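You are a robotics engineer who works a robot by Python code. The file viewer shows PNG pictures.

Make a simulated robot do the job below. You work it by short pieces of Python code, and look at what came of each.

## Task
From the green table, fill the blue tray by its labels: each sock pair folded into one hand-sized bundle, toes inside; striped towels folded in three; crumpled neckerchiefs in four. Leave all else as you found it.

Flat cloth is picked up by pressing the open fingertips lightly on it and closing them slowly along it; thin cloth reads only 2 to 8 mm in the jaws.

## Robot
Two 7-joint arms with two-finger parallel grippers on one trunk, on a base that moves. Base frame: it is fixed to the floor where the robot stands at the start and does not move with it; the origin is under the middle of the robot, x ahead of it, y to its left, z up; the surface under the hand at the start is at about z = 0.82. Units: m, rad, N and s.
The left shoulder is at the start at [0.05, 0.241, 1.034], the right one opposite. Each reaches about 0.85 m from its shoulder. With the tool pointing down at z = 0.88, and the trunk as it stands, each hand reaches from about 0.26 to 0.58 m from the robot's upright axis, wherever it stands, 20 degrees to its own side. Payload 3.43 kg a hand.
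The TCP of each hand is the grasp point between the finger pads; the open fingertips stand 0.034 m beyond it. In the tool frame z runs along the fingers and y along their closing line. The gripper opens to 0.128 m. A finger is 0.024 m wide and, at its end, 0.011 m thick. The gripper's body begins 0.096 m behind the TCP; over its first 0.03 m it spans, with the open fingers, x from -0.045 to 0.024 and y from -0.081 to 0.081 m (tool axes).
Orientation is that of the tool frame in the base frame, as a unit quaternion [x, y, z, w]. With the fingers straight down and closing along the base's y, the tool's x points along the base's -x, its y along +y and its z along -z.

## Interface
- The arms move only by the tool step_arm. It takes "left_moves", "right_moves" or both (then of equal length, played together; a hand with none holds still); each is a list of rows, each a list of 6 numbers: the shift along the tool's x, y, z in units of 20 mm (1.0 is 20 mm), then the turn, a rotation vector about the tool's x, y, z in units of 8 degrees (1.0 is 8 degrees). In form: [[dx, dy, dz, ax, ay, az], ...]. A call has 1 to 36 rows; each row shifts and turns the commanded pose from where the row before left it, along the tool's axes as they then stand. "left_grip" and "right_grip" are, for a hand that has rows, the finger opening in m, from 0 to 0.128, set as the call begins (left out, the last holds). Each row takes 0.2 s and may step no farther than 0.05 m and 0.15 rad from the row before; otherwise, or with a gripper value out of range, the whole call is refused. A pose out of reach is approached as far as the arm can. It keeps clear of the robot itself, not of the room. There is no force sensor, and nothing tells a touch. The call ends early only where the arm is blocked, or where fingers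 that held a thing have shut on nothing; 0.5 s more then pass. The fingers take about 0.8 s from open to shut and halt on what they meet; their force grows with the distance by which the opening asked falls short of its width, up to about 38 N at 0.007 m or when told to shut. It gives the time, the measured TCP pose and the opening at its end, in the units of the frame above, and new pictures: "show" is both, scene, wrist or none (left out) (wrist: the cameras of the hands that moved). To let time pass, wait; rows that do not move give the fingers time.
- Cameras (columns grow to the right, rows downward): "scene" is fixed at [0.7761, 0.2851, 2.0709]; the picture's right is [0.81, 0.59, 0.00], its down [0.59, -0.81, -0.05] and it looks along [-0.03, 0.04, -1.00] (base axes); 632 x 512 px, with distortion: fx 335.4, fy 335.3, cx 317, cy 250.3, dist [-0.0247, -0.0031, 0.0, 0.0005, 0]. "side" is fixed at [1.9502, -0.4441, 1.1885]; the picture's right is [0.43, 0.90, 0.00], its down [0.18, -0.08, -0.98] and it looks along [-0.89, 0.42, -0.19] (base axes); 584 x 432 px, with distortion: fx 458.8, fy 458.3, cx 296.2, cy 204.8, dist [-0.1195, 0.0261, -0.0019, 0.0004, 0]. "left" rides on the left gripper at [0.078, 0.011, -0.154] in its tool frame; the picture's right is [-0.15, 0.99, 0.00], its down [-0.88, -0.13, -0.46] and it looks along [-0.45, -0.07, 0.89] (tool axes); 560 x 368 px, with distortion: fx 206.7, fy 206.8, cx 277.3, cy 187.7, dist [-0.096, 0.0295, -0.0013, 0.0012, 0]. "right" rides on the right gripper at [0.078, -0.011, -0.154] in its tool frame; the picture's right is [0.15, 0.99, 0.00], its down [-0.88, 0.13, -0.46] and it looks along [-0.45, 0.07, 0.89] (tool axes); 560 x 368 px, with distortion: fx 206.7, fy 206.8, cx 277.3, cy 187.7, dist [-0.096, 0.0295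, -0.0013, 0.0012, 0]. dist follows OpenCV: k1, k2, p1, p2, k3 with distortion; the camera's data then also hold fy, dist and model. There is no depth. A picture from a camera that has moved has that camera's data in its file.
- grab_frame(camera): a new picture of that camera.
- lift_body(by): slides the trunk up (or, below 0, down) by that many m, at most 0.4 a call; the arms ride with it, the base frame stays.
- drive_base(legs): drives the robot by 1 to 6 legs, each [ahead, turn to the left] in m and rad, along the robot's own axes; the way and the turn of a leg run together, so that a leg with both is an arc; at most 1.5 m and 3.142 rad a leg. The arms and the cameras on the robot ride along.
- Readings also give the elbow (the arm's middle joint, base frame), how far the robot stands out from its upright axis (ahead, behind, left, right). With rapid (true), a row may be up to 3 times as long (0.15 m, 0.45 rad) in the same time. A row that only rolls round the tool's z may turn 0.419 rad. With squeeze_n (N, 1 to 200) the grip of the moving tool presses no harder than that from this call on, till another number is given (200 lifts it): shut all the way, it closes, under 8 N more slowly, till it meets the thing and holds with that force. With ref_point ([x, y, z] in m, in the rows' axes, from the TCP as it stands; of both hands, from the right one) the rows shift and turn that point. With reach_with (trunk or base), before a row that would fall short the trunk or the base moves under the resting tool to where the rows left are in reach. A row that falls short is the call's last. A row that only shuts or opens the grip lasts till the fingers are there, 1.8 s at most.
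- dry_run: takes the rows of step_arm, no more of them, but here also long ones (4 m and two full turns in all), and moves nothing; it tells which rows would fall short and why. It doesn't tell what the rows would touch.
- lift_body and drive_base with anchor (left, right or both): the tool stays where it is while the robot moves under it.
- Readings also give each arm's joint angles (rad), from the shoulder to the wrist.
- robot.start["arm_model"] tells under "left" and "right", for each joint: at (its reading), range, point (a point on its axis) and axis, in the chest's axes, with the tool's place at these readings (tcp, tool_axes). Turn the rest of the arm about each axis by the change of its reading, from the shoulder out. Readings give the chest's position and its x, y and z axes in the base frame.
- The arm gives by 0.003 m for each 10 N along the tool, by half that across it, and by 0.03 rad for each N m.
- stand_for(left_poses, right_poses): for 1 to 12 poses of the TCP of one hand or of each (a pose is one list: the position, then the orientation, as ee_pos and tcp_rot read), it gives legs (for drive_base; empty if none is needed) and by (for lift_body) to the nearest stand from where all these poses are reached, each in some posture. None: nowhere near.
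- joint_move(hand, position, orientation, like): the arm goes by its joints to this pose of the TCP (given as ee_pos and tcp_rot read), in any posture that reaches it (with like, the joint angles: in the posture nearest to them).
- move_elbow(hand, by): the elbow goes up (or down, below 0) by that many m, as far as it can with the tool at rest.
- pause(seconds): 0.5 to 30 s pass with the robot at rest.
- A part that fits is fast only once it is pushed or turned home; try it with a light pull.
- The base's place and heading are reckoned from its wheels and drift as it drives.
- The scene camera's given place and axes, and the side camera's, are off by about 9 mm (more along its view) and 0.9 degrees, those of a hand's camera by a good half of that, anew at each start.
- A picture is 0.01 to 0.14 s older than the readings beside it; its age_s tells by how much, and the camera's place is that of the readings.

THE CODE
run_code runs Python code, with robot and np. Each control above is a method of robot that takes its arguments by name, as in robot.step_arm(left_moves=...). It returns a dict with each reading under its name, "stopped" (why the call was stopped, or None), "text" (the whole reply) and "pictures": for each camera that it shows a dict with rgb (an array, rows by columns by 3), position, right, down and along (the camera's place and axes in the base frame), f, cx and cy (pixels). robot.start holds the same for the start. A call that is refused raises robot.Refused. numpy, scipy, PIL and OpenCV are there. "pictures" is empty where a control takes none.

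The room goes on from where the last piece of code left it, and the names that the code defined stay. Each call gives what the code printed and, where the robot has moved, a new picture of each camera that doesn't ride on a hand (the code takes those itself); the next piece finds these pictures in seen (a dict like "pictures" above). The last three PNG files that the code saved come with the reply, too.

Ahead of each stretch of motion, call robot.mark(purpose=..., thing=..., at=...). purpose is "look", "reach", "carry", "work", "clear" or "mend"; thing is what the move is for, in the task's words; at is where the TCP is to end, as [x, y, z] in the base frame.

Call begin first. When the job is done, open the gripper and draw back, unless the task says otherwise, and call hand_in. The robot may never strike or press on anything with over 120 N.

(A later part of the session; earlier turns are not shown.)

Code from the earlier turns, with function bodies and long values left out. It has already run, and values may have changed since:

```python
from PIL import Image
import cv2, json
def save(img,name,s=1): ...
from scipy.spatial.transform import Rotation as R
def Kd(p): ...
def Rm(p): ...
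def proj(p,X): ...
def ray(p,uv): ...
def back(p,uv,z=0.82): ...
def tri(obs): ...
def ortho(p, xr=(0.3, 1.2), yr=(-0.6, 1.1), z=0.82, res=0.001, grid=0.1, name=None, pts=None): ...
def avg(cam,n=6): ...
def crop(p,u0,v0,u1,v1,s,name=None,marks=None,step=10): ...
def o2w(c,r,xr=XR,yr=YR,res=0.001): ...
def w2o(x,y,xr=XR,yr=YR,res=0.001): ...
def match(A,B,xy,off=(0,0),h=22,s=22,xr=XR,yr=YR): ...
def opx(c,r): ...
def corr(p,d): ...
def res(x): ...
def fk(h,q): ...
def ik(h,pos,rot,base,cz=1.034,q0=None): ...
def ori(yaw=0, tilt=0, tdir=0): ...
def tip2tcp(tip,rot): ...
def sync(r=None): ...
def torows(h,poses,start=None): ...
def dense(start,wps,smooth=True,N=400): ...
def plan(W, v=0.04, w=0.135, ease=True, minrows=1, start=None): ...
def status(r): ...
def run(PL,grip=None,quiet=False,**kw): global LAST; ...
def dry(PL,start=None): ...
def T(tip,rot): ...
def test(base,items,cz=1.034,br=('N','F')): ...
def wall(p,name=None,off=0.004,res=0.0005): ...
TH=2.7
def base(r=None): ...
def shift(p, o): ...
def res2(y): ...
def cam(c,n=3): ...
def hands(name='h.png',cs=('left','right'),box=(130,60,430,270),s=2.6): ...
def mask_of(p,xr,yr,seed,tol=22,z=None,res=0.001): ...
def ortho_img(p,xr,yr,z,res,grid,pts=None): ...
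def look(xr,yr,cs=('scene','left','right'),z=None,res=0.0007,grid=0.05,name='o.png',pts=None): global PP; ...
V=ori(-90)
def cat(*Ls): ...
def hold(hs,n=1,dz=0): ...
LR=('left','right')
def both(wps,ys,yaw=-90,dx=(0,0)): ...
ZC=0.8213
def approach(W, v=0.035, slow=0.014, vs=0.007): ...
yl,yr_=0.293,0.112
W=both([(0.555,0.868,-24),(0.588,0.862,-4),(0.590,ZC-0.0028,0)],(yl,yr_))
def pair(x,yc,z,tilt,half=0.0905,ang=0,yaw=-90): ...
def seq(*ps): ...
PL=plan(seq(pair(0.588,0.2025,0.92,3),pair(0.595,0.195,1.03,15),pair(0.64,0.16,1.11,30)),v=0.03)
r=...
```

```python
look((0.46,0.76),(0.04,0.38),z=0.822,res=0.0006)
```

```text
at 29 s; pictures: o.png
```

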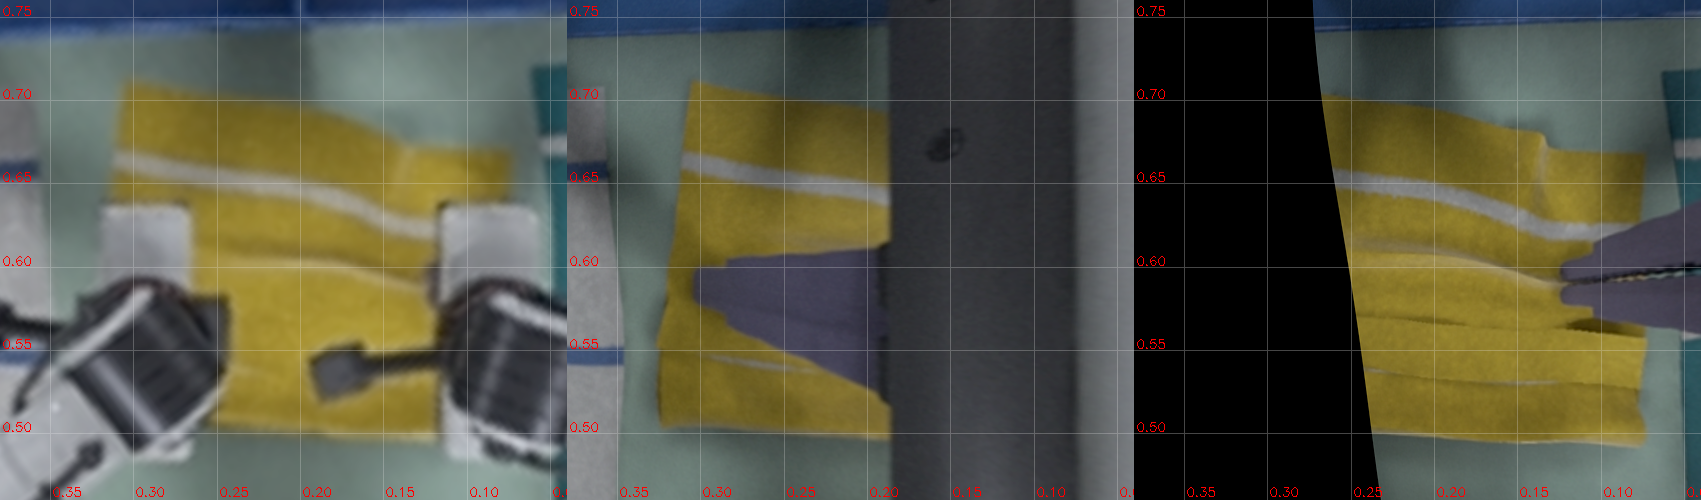

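```python
robot.mark(purpose='mend',thing='yellow striped towel',at=[0.611,0.284,0.853])
A=plan({'left':[T([0.590,0.292,0.836],V)]},v=0.02);run(A,quiet=True)
PL=approach({'left':[T([0.611,0.284,ZC-0.0028],ori(-96))]},v=0.008)
r=run(PL,grip={'left':0.04});hands(cs=('left',))
if abs(r['left_ee_pos'][2]-0.034-ZC)<0.0006:
    r=run(hold(['left'],6),grip={'left':0},squeeze_n=25);hands('h2.png')
```

```text
left tip [0.611  0.2839 0.8214] err mm [-0.1 -0.1  2.9] deg 0.1 w 0.04 q [1.96, 0.79, -1.92, 1.74, 1.83, -1.47, -0.83] el [0.399, 0.495, 1.117]
right tip [0.5907 0.1118 0.8213] err mm [ 0.6 -0.2  2.8] deg 0.3 w 0.0022 q [2.07, -0.06, -2.04, 1.36, -0.95, 1.25, -0.34] el [0.478, -0.155, 1.174]
t 31.5 base [0.143, 0.0408, 0.038] chest [0.1464, 0.0382, 1.0346] stopped None
left tip [0.6119 0.2835 0.8214] err mm [ 0.8 -0.3  2.9] deg 0.3 w 0.0022 q [1.96, 0.8, -1.92, 1.73, 1.83, -1.46, -0.83] el [0.399, 0.496, 1.116]
right tip [0.5908 0.1118 0.8213] err mm [ 0.7 -0.2  2.8] deg 0.3 w 0.0022 q [2.07, -0.06, -2.04, 1.36, -0.95, 1.25, -0.34] el [0.478, -0.155, 1.174]
t 34.6 base [0.143, 0.0408, 0.038] chest [0.1465, 0.0381, 1.0345] stopped None
at 35 s; pictures: scene, side, h.png, h2.png
```

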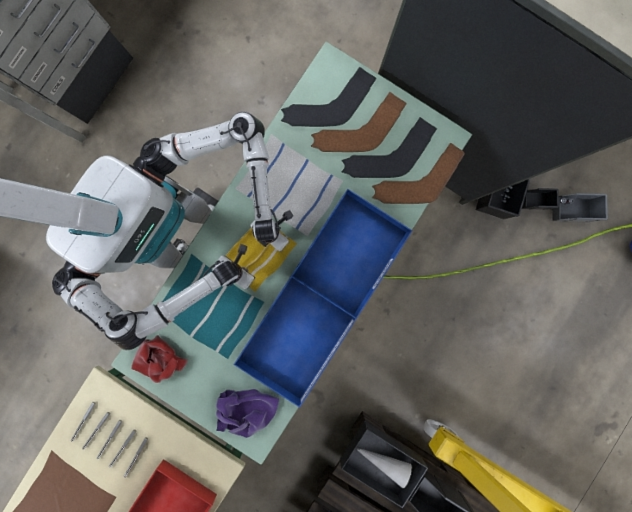

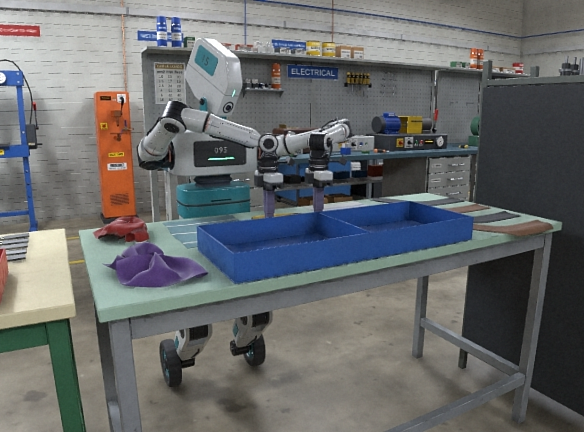

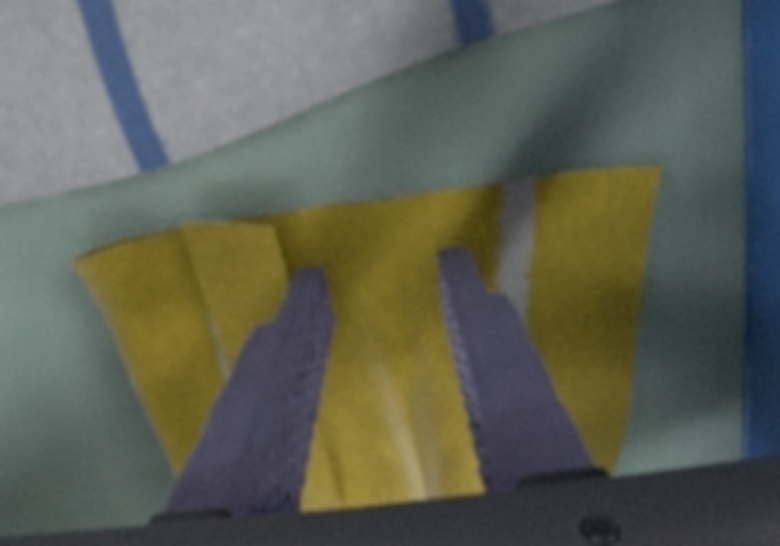

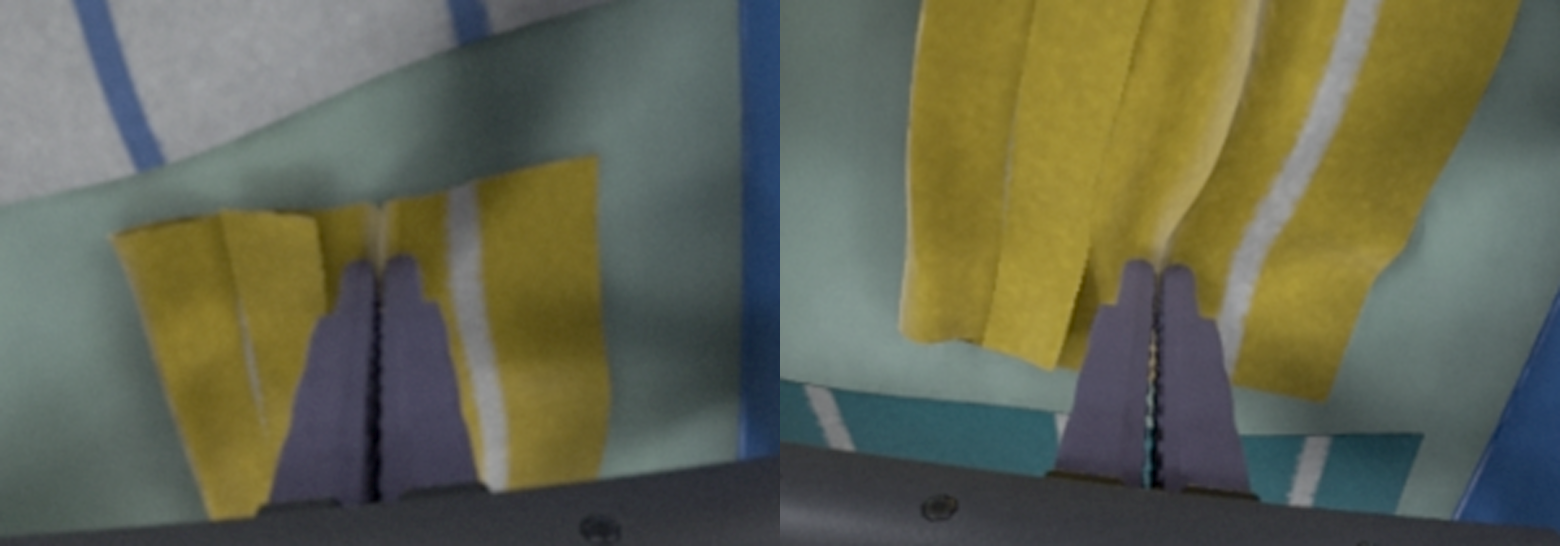

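```python
robot.mark(purpose='carry',thing='yellow striped towel',at=[0.63,0.25,1.14])
HF=0.0885
PL=plan(seq(pair(0.598,0.198,0.92,3,HF,-2),pair(0.60,0.19,1.03,15,HF),pair(0.64,0.16,1.11,30,HF)),v=0.03)
r=run(PL)
pl=cam('left');pr=cam('right')
save(np.hstack([pl['rgb'],pr['rgb']]),'l.png',1.5)
Image.fromarray(np.vstack([wall(pl),wall(pr)])).save('w.png')
crop(cam('side'),180,90,400,250,5,'b.png');
```

```text
left tip [0.6402 0.248  1.11  ] err mm [ 0.2 -0.5 -0. ] deg 0.2 w 0.0022 q [2.44, 0.71, -1.69, 1.65, 1.85, -1.64, -0.66] el [0.346, 0.473, 1.222]
right tip [0.6401 0.0714 1.1101] err mm [ 0.2 -0.1  0.2] deg 0.3 w 0.0022 q [2.58, 0.06, -1.89, 1.3, -1.03, 1.47, -0.42] el [0.376, -0.195, 1.294]
t 37.5 base [0.143, 0.0408, 0.038] chest [0.1471, 0.0384, 1.0348] stopped None
Traceback (most recent call last):
  File "code25", line 8, in <module>
    Image.fromarray(np.vstack([wall(pl),wall(pr)])).save('w.png')
                               ~~~~^^^^
  File "code9", line 5, in wall
    u=(B-A)/np.linalg.norm(B-A);nrm=np.array([-1,0])*off
       ~^~
TypeError: unsupported operand type(s) for -: 'float' and 'dict'
at 40 s; pictures: scene, side, l.png
```

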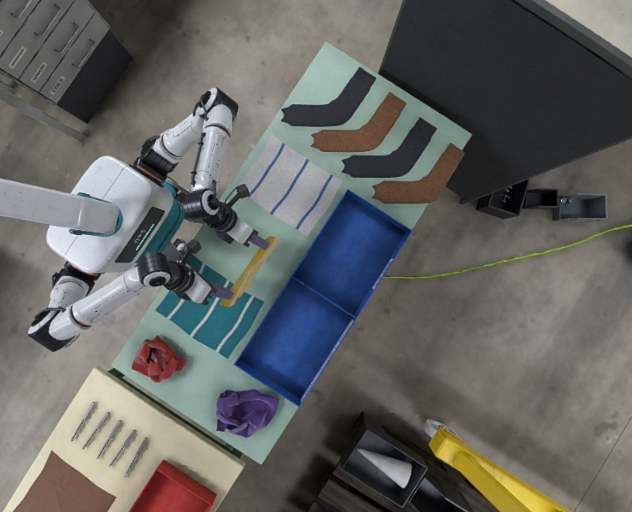

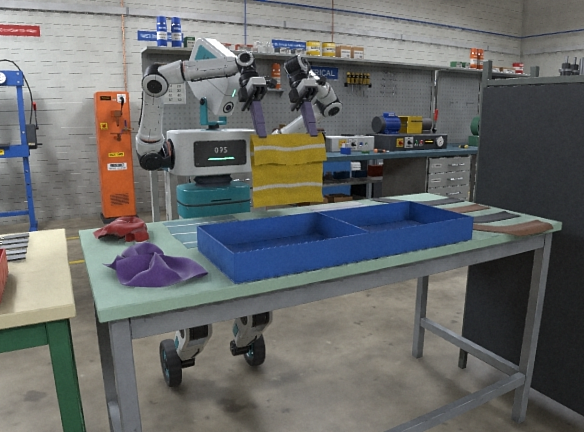

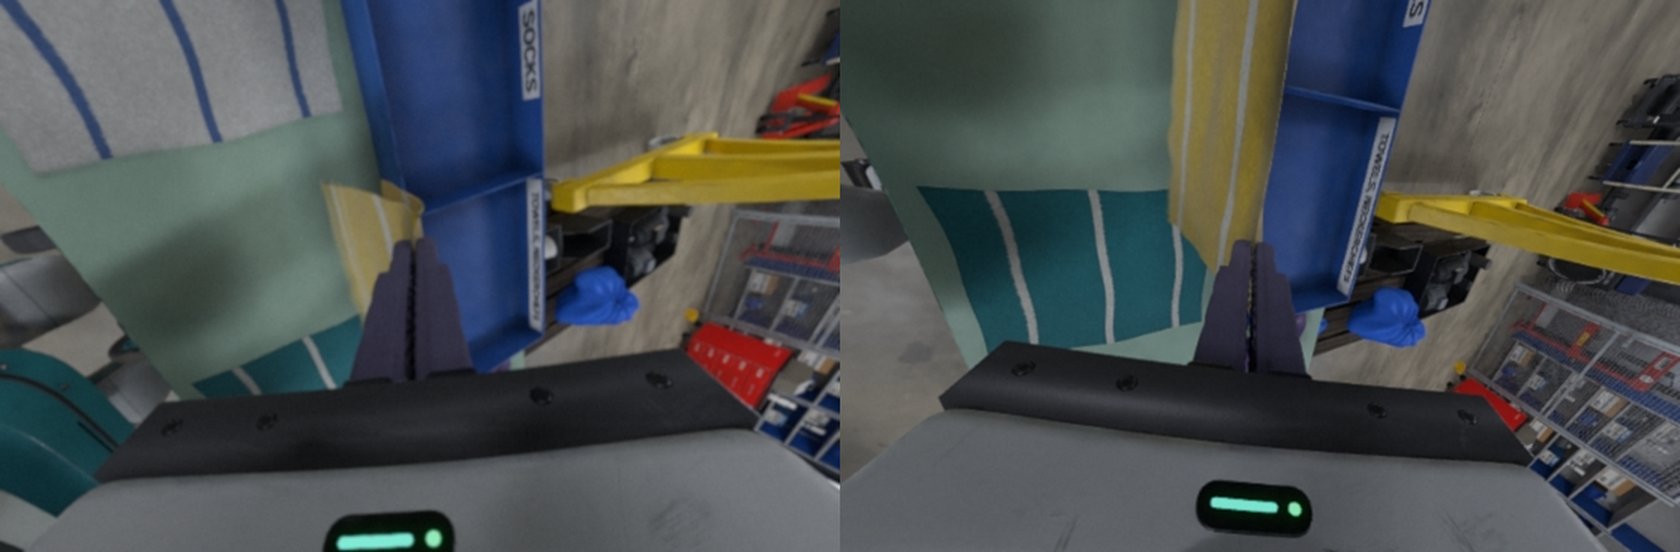

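```python
ps=cam('side')
def vplane(p,x0,yr,zr,res=0.0006,name=None,grid=0.02,ang=0,yc=0):
    ys=np.arange(yr[1],yr[0],-res);zs=np.arange(zr[1],zr[0],-res);Y,Z=np.meshgrid(ys,zs)
    uv=proj(p,np.c_[x0-np.tan(np.radians(ang))*(Y.ravel()-yc),Y.ravel(),Z.ravel()]).reshape(Y.shape+(2,)).astype(np.float32)
    im=cv2.remap(p['rgb'],uv[...,0],uv[...,1],cv2.INTER_CUBIC)
    for g in np.arange(np.ceil(zr[0]/grid)*grid,zr[1],grid):
        r_=int((zr[1]-g)/res);cv2.line(im,(0,r_),(25,r_),(255,0,0),1);cv2.putText(im,'%.2f'%g,(27,r_+4),0,0.42,(255,0,0),1)
    for g in np.arange(np.ceil(yr[0]/0.05)*0.05,yr[1],0.05):
        c=int((yr[1]-g)/res);cv2.line(im,(c,0),(c,15),(255,0,0),1);cv2.putText(im,'%.2f'%g,(c+2,25),0,0.42,(255,0,0),1)
    if name: Image.fromarray(im).save(name)
    return im
vplane(ps,0.648,(-0.02,0.34),(0.86,1.16),name='b.png');hands(box=(190,80,330,200),s=5.5)
```

```text
at 40 s; pictures: b.png, h.png
```

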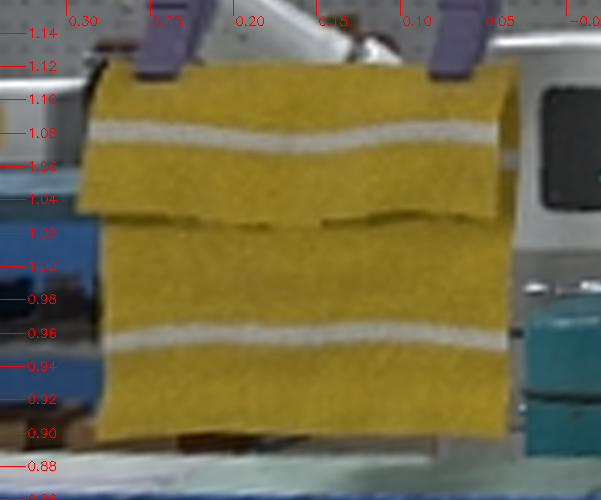

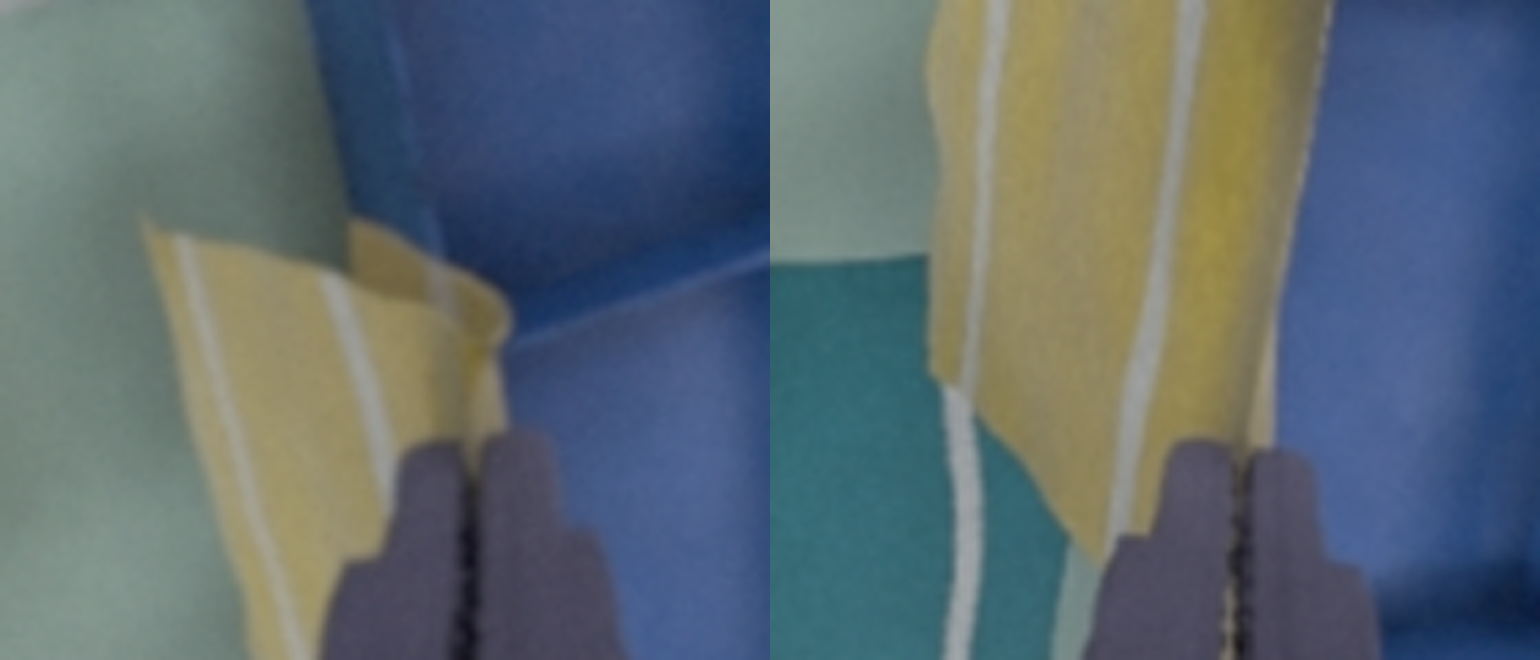

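```python
YC=0.024
PL=plan(seq(pair(0.70,0.085,1.128,38,HF,1.5),pair(0.81,0.035,1.115,47,HF,TH),pair(0.878,YC,1.07,48,HF,TH),pair(0.884,YC,1.043,46,HF,TH)),v=0.025)
PB=plan(seq(pair(0.862,YC,1.022,43,HF,TH),pair(0.764,YC-0.004,0.921,25,HF,TH)),v=0.018,start={h:PL[h][-1] for h in PL})
dry(cat(PL,PB))
PC=plan(seq(pair(0.762,YC-0.004,0.902,24,HF,TH),pair(0.785,YC-0.003,0.892,24,HF,TH),pair(0.865,YC,0.848,24,HF,TH),pair(0.90,YC,0.845,32,HF,TH)),v=0.018,start={h:PB[h][-1] for h in PL})
dry(cat(PB,PC))
```

```text
every row is in reach
every row is in reach
at 40 s; pictures: scene, side
```

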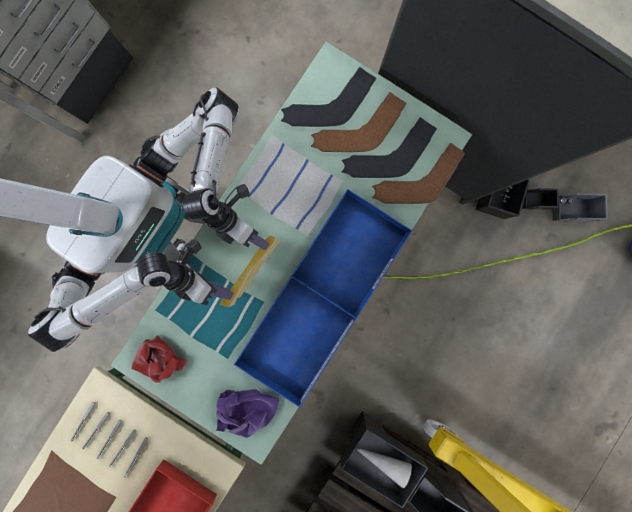

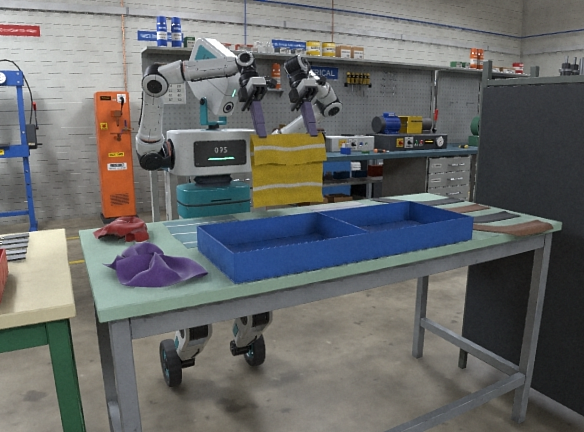

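```python
robot.mark(purpose='carry',thing='yellow striped towel',at=[0.86,0.112,1.067])
r=run(PL,quiet=True)
robot.mark(purpose='work',thing='yellow striped towel',at=[0.746,0.108,0.952])
r=run(PB)
hands(box=(150,40,400,220),s=3.1)
look((0.70,1.06),(-0.18,0.22),z=0.824,res=0.0008)
crop(cam('side'),180,150,400,280,6,'b.png');
```

```text
left tip [0.7597 0.1079 0.9209] err mm [-0.2 -0.3 -0.1] deg 0.4 w 0.0022 q [2.03, 0.24, -1.84, 1.32, 1.65, -1.32, -0.48] el [0.465, 0.344, 1.164]
right tip [ 0.768  -0.069   0.9209] err mm [-0.2 -0.6 -0.1] deg 0.2 w 0.0022 q [2.22, 0.38, -2.14, 1.44, -1.28, 1.12, -0.64] el [0.449, -0.292, 1.204]
t 46.5 base [0.143, 0.0408, 0.038] chest [0.147, 0.0384, 1.0344] stopped None
at 47 s; pictures: scene, side, h.png, o.png, b.png
```

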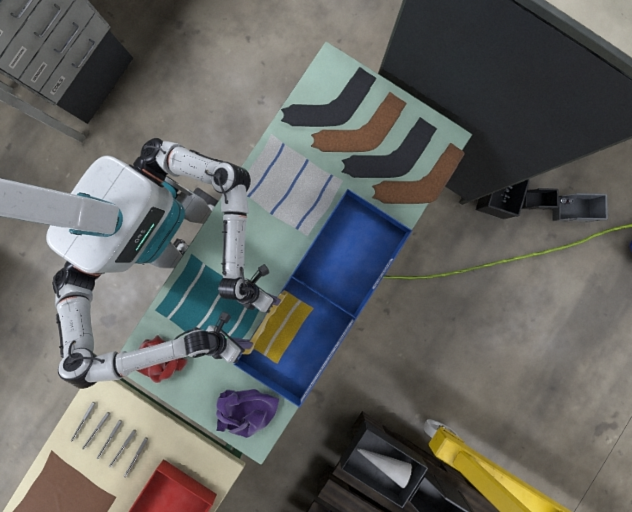

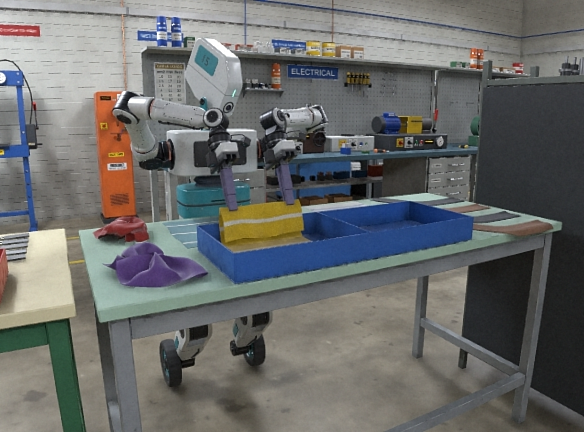

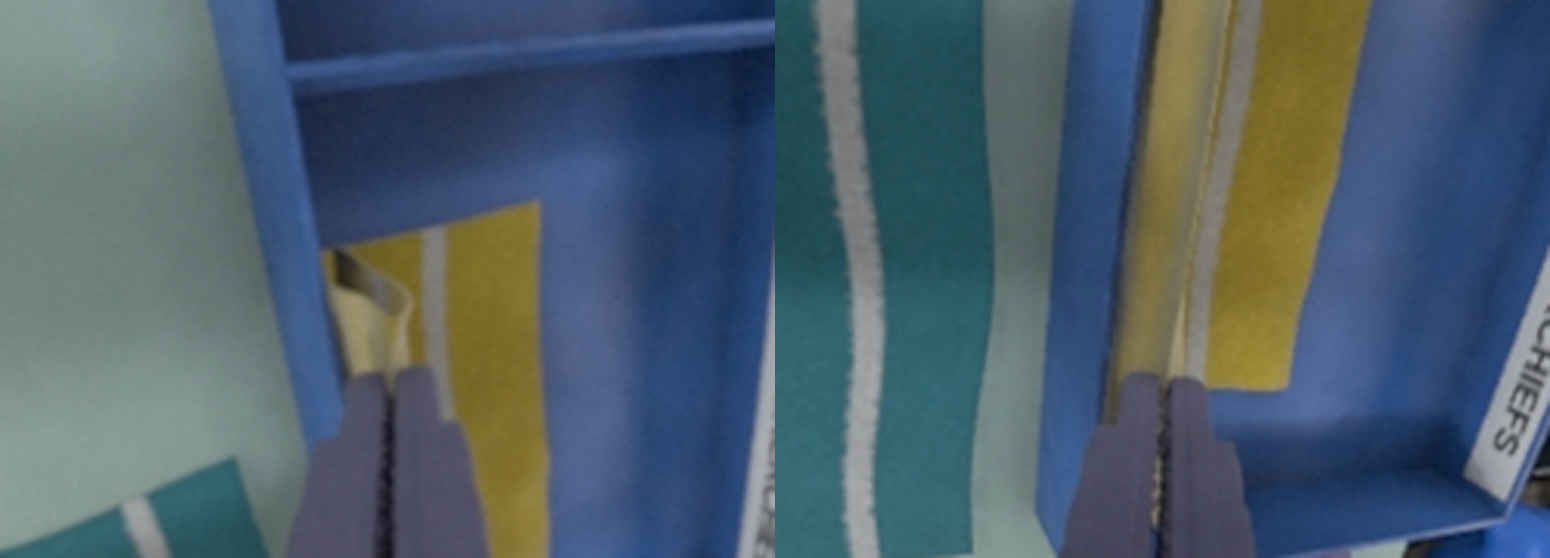

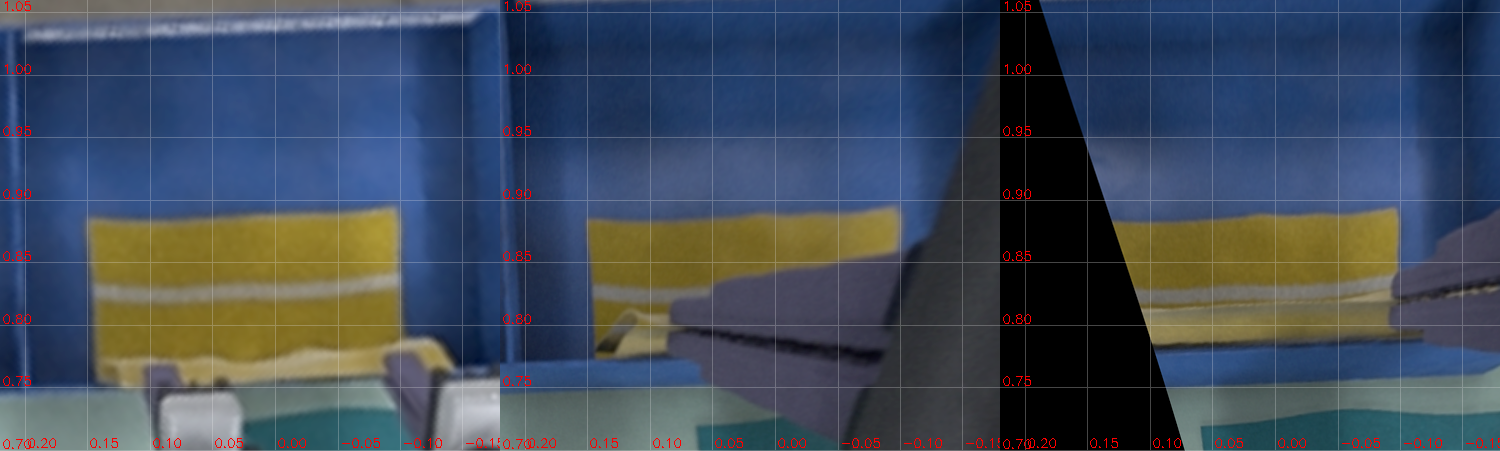

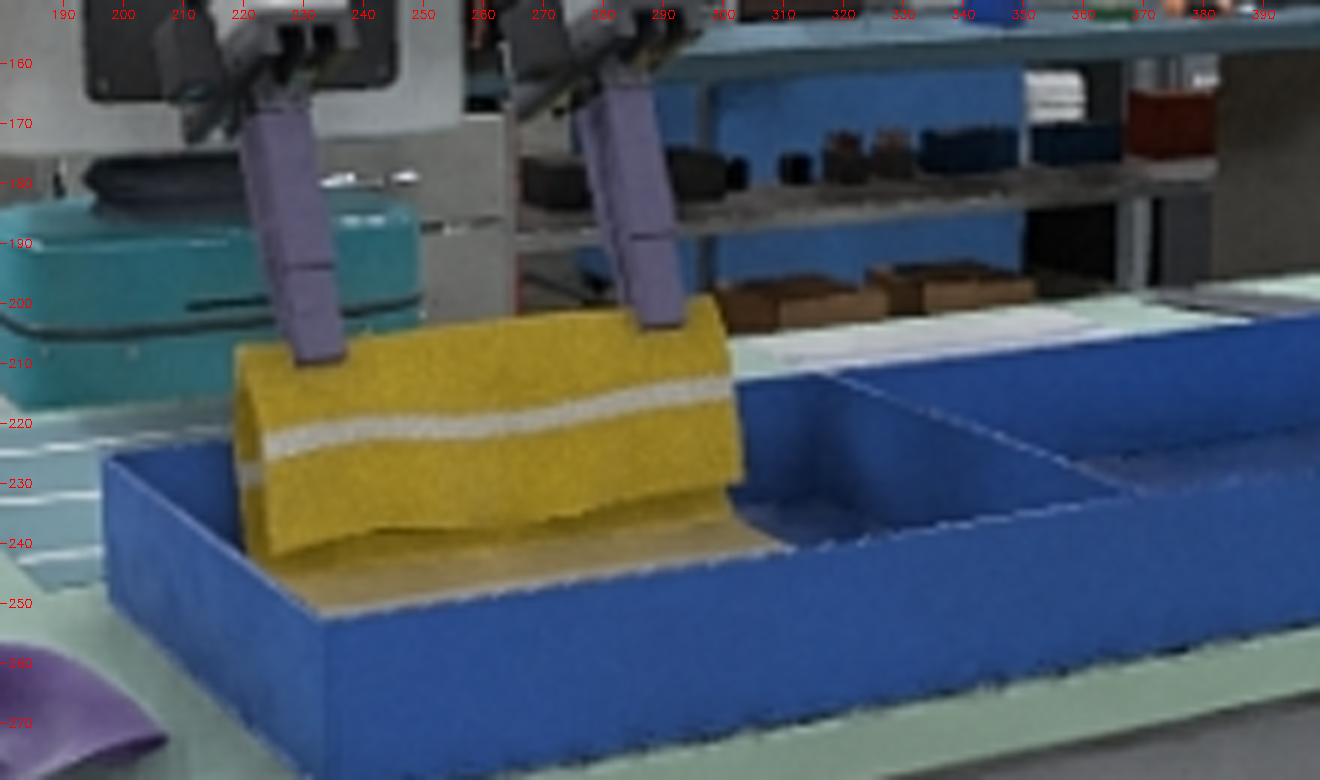

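```python
PC=plan(seq(pair(0.764,YC-0.004,0.905,24,HF,TH),pair(0.786,YC-0.003,0.893,23,HF,TH),pair(0.84,YC-0.001,0.862,23,HF,TH),pair(0.867,YC,0.846,24,HF,TH)),v=0.014)
robot.mark(purpose='work',thing='yellow striped towel',at=[0.85,0.112,0.877])
r=run(PC)
hands(box=(150,40,400,220),s=3.1)
look((0.70,1.06),(-0.18,0.22),z=0.828,res=0.0008)
```

```text
left tip [0.863  0.1118 0.8455] err mm [ 0.2 -0.6 -0.5] deg 0.2 w 0.0022 q [1.76, -0.04, -1.85, 0.62, 1.65, -1.23, -0.88] el [0.495, 0.26, 1.088]
right tip [ 0.8715 -0.0649  0.8458] err mm [ 0.3 -0.4 -0.2] deg 0.2 w 0.0022 q [1.88, 0.15, -2.1, 0.82, -1.26, 1.1, -0.96] el [0.503, -0.221, 1.118]
t 49.3 base [0.143, 0.0408, 0.038] chest [0.147, 0.0384, 1.035] stopped None
at 49 s; pictures: scene, side, h.png, o.png
```

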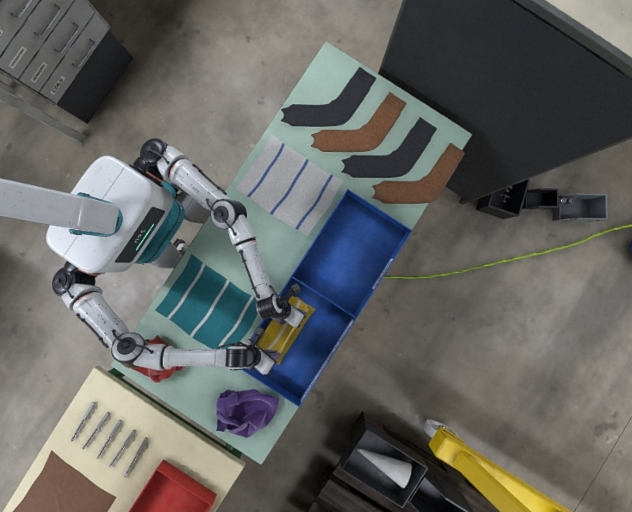

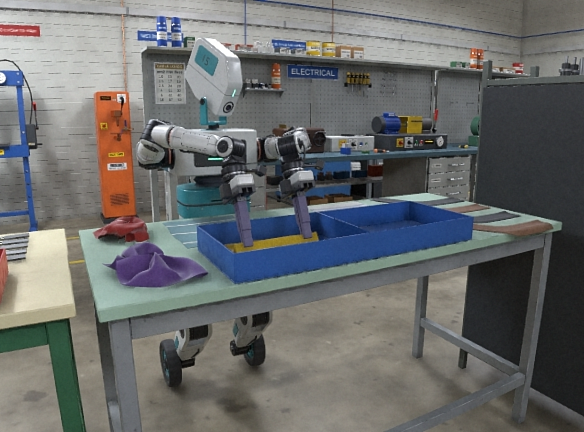

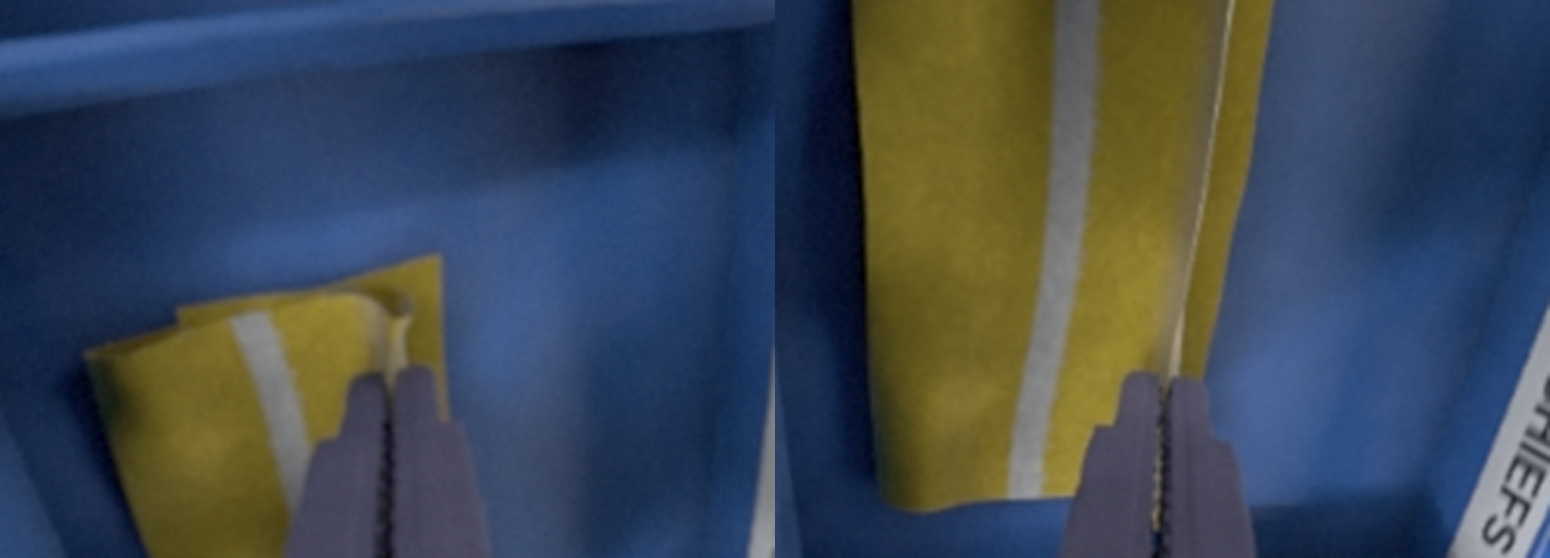

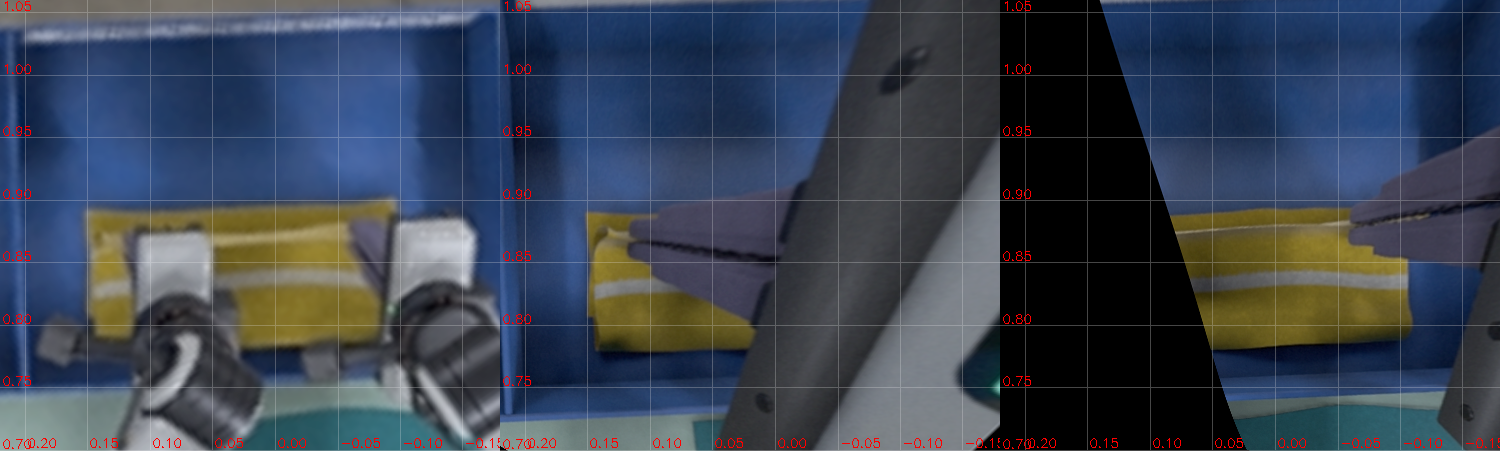

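```python
robot.mark(purpose='clear',thing='yellow striped towel',at=[0.86,0.112,0.95])
PD=plan(seq(pair(0.872,YC,0.846,25,HF,TH),pair(0.902,YC,0.849,31,HF,TH)),v=0.009)
PE=plan(seq(pair(0.905,YC,0.875,33,HF,TH),pair(0.86,YC,0.935,28,HF,TH),pair(0.74,-0.02,0.95,15,HF,TH)),v=0.035,start={h:PD[h][-1] for h in LR})
r=run(cat(hold(LR,1),PD,PE),grip={'left':0.024,'right':0.024})
look((0.70,1.06),(-0.18,0.22),z=0.83,res=0.0008)
crop(cam('side'),180,190,400,280,7,'b.png');
```

```text
left tip [0.7356 0.068  0.95  ] err mm [-0.3 -0.5 -0. ] deg 0.2 w 0.0243 q [2.02, 0.06, -1.75, 1.02, 1.82, -1.53, -0.62] el [0.47, 0.289, 1.167]
right tip [ 0.7443 -0.109   0.9497] err mm [ 0.2 -0.6 -0.2] deg 0.2 w 0.0243 q [2.22, 0.42, -2.08, 1.3, -1.13, 1.36, -0.85] el [0.444, -0.305, 1.202]
t 53.1 base [0.143, 0.0408, 0.038] chest [0.1471, 0.0383, 1.0342] stopped None
at 53 s; pictures: scene, side, o.png, b.png
```

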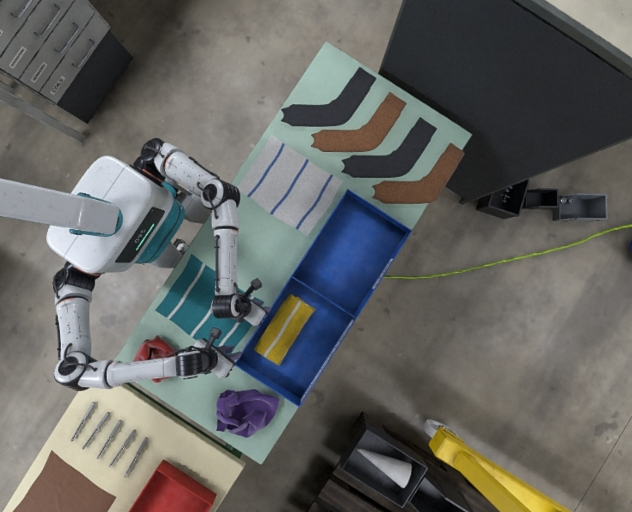

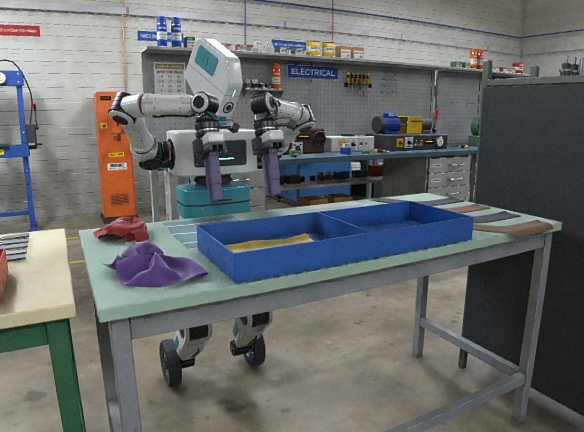

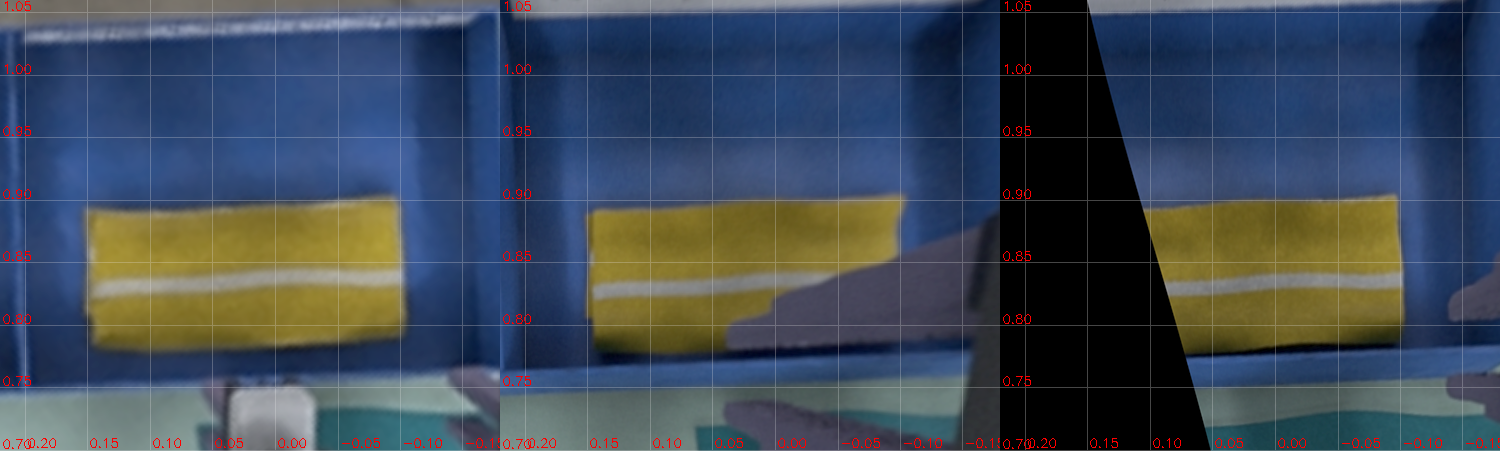

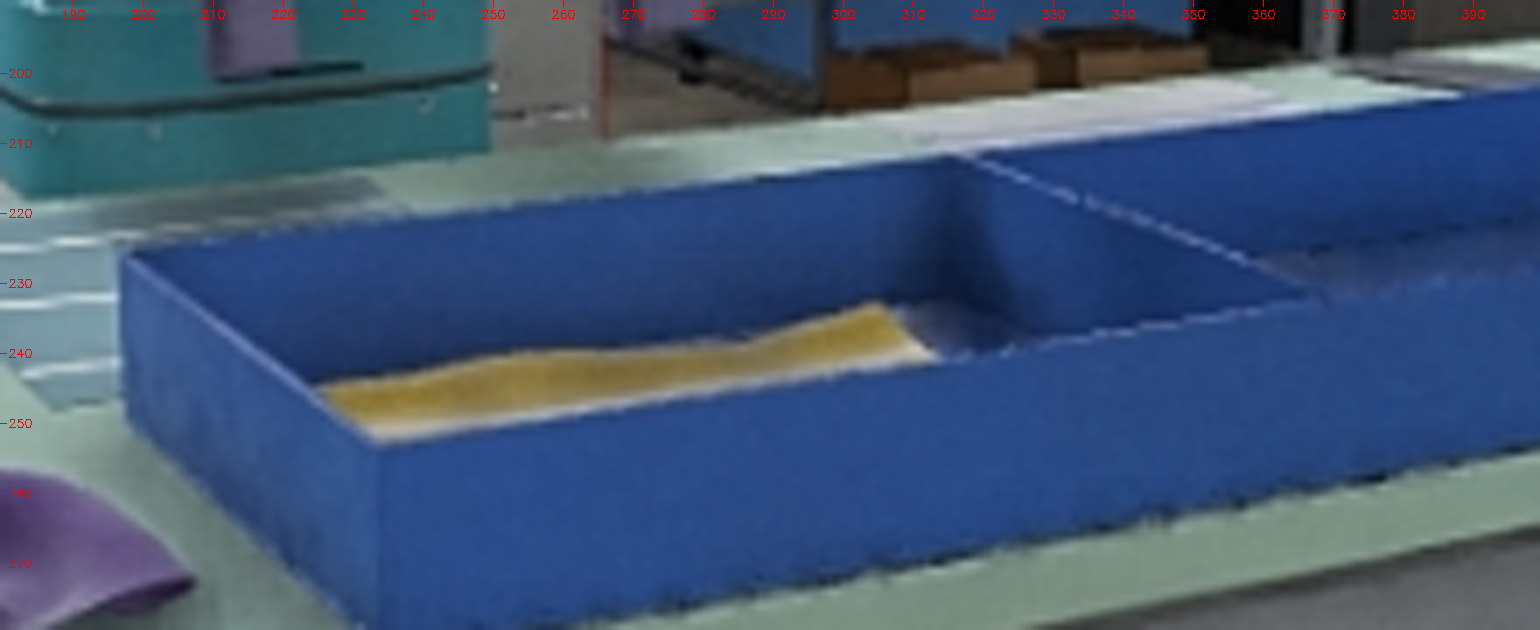

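```python
look((0.35,0.77),(-0.25,0.11),res=0.0007)
```

```text
at 53 s; pictures: o.png
```

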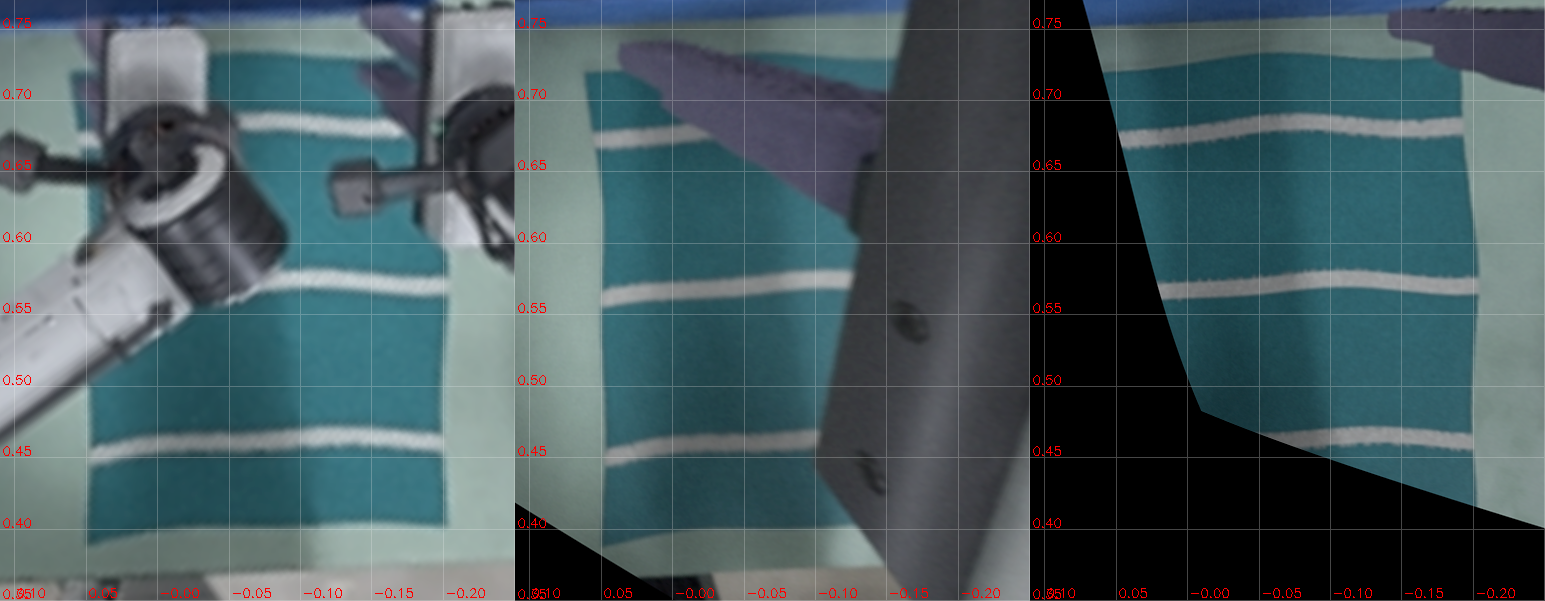

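```python
def pinch(W,op=0.042,name='h.png',zc=None,n=6):
    PL=approach(W,v=0.035);r=run(PL,grip={h:op for h in W})
    zs={h:(np.array(r[h+'_ee_pos'])+R.from_quat(r[h+'_tcp_rot']).apply([0,0,.034]))[2] for h in W}
    if zc is not None and any(abs(z-zc)>0.0007 for z in zs.values()):
        print('contact heights off',zs);hands(name,cs=tuple(W));return None
    r=run(hold(list(W),n),grip={h:0 for h in W},squeeze_n=25)
    return r
robot.mark(purpose='reach',thing='teal striped towel',at=[0.619,0.014,0.853])
HF=0.09
r=pinch(seq(pair(0.66,-0.062,0.905,6,HF,2),pair(0.622,-0.076,ZC-0.0028,0,HF,1.8)),zc=ZC)
if r and min(r['left_width'],r['right_width'])>0.0015:
    robot.mark(purpose='carry',thing='teal striped towel',at=[0.86,0.112,1.08])
    PL=plan(seq(pair(0.62,-0.074,0.92,3,HF,2),pair(0.625,-0.06,1.04,17,HF,2),pair(0.68,-0.02,1.128,36,HF,TH),pair(0.80,0.015,1.122,47,HF,TH),pair(0.874,YC,1.085,48,HF,TH),pair(0.879,YC,1.062,46,HF,TH)),v=0.027)
    r=run(PL)
    vplane(cam('side'),0.885,(-0.16,0.2),(0.84,1.12),name='b.png',ang=TH,yc=YC)
hands(box=(150,40,400,220),s=3.1)
```

```text
left tip [0.6196 0.0132 0.8214] err mm [ 0.3 -0.7  2.9] deg 0.3 w 0.0423 q [1.86, 0.04, -1.78, 1.3, 1.9, -1.46, -0.35] el [0.489, 0.283, 1.1171]
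right tip [ 0.6251 -0.1664  0.8214] err mm [ 0.2 -0.4  2.9] deg 0.2 w 0.0423 q [2.14, 0.7, -2.16, 1.73, -1.18, 1.32, -0.72] el [0.425, -0.382, 1.157]
t 55.6 base [0.143, 0.0408, 0.038] chest [0.1464, 0.0385, 1.0337] stopped None
left tip [0.6185 0.0122 0.8216] err mm [-0.8 -1.7  3.1] deg 0.3 w 0.0022 q [1.86, 0.04, -1.78, 1.3, 1.9, -1.46, -0.35] el [0.489, 0.283, 1.1171]
right tip [ 0.6254 -0.165   0.8217] err mm [0.5 0.8 3.2] deg 0.5 w 0.0025 q [2.13, 0.7, -2.15, 1.73, -1.18, 1.32, -0.72] el [0.425, -0.382, 1.156]
t 58.8 base [0.143, 0.0408, 0.038] chest [0.1464, 0.0384, 1.0334] stopped None
left tip [0.8744 0.113  1.0626] err mm [-0.4 -0.7  0.6] deg 0.3 w 0.0022 q [2.09, 0.1, -1.78, 0.93, 1.47, -1.22, -0.68] el [0.461, 0.301, 1.183]
right tip [ 0.883  -0.0656  1.063 ] err mm [-0.3  0.2  0.9] deg 0.3 w 0.0022 q [2.2, 0.28, -1.99, 1.08, -1.49, 1.07, -0.78] el [0.456, -0.262, 1.206]
t 63.6 base [0.143, 0.0408, 0.038] chest [0.1471, 0.0383, 1.0343] stopped None
at 65 s; pictures: scene, side, b.png, h.png
```

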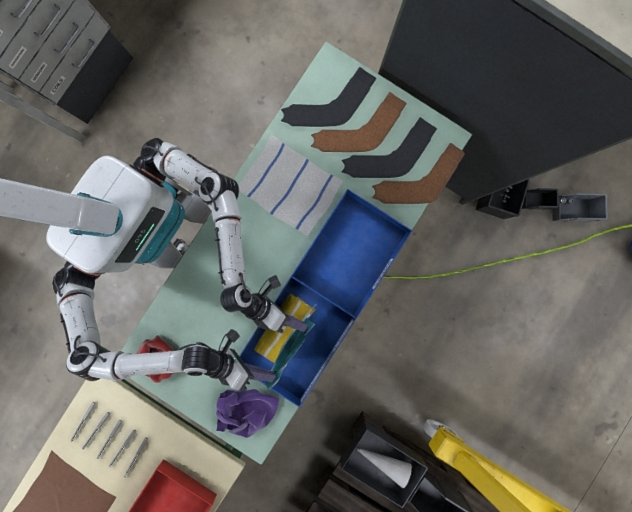

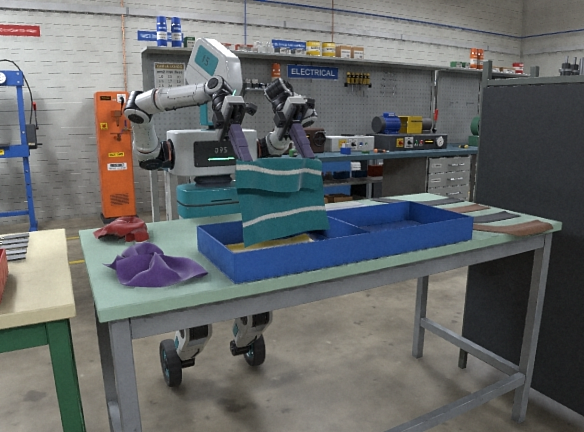

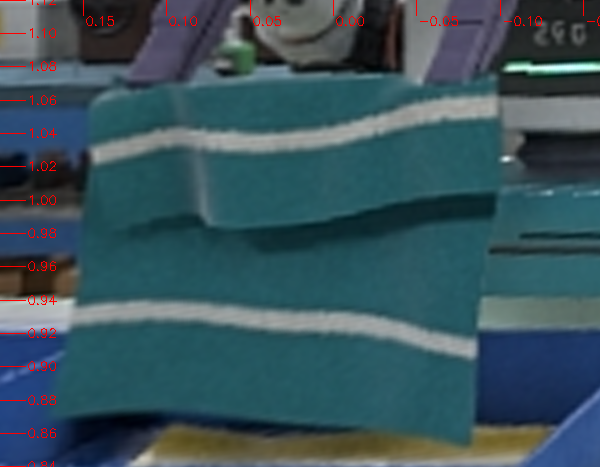

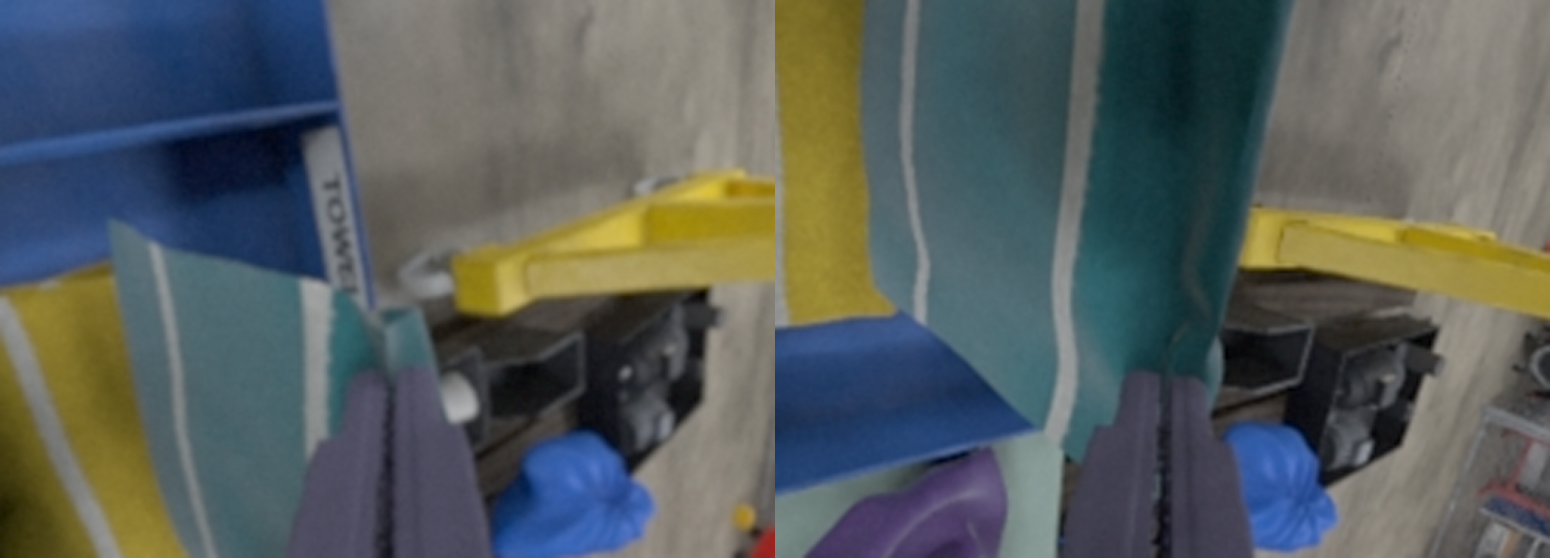

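```python
ps=cam('side');crop(ps,200,130,360,270,7,'b.png');hands(box=(150,40,400,220),s=3.1)
look((0.76,1.0),(-0.2,0.2),cs=('scene',),z=0.95,res=0.0005)
print(robot.grab_frame(camera='side')['text'][-200:])
```

```text
taken
at 65 s; pictures: b.png, h.png, o.png
```

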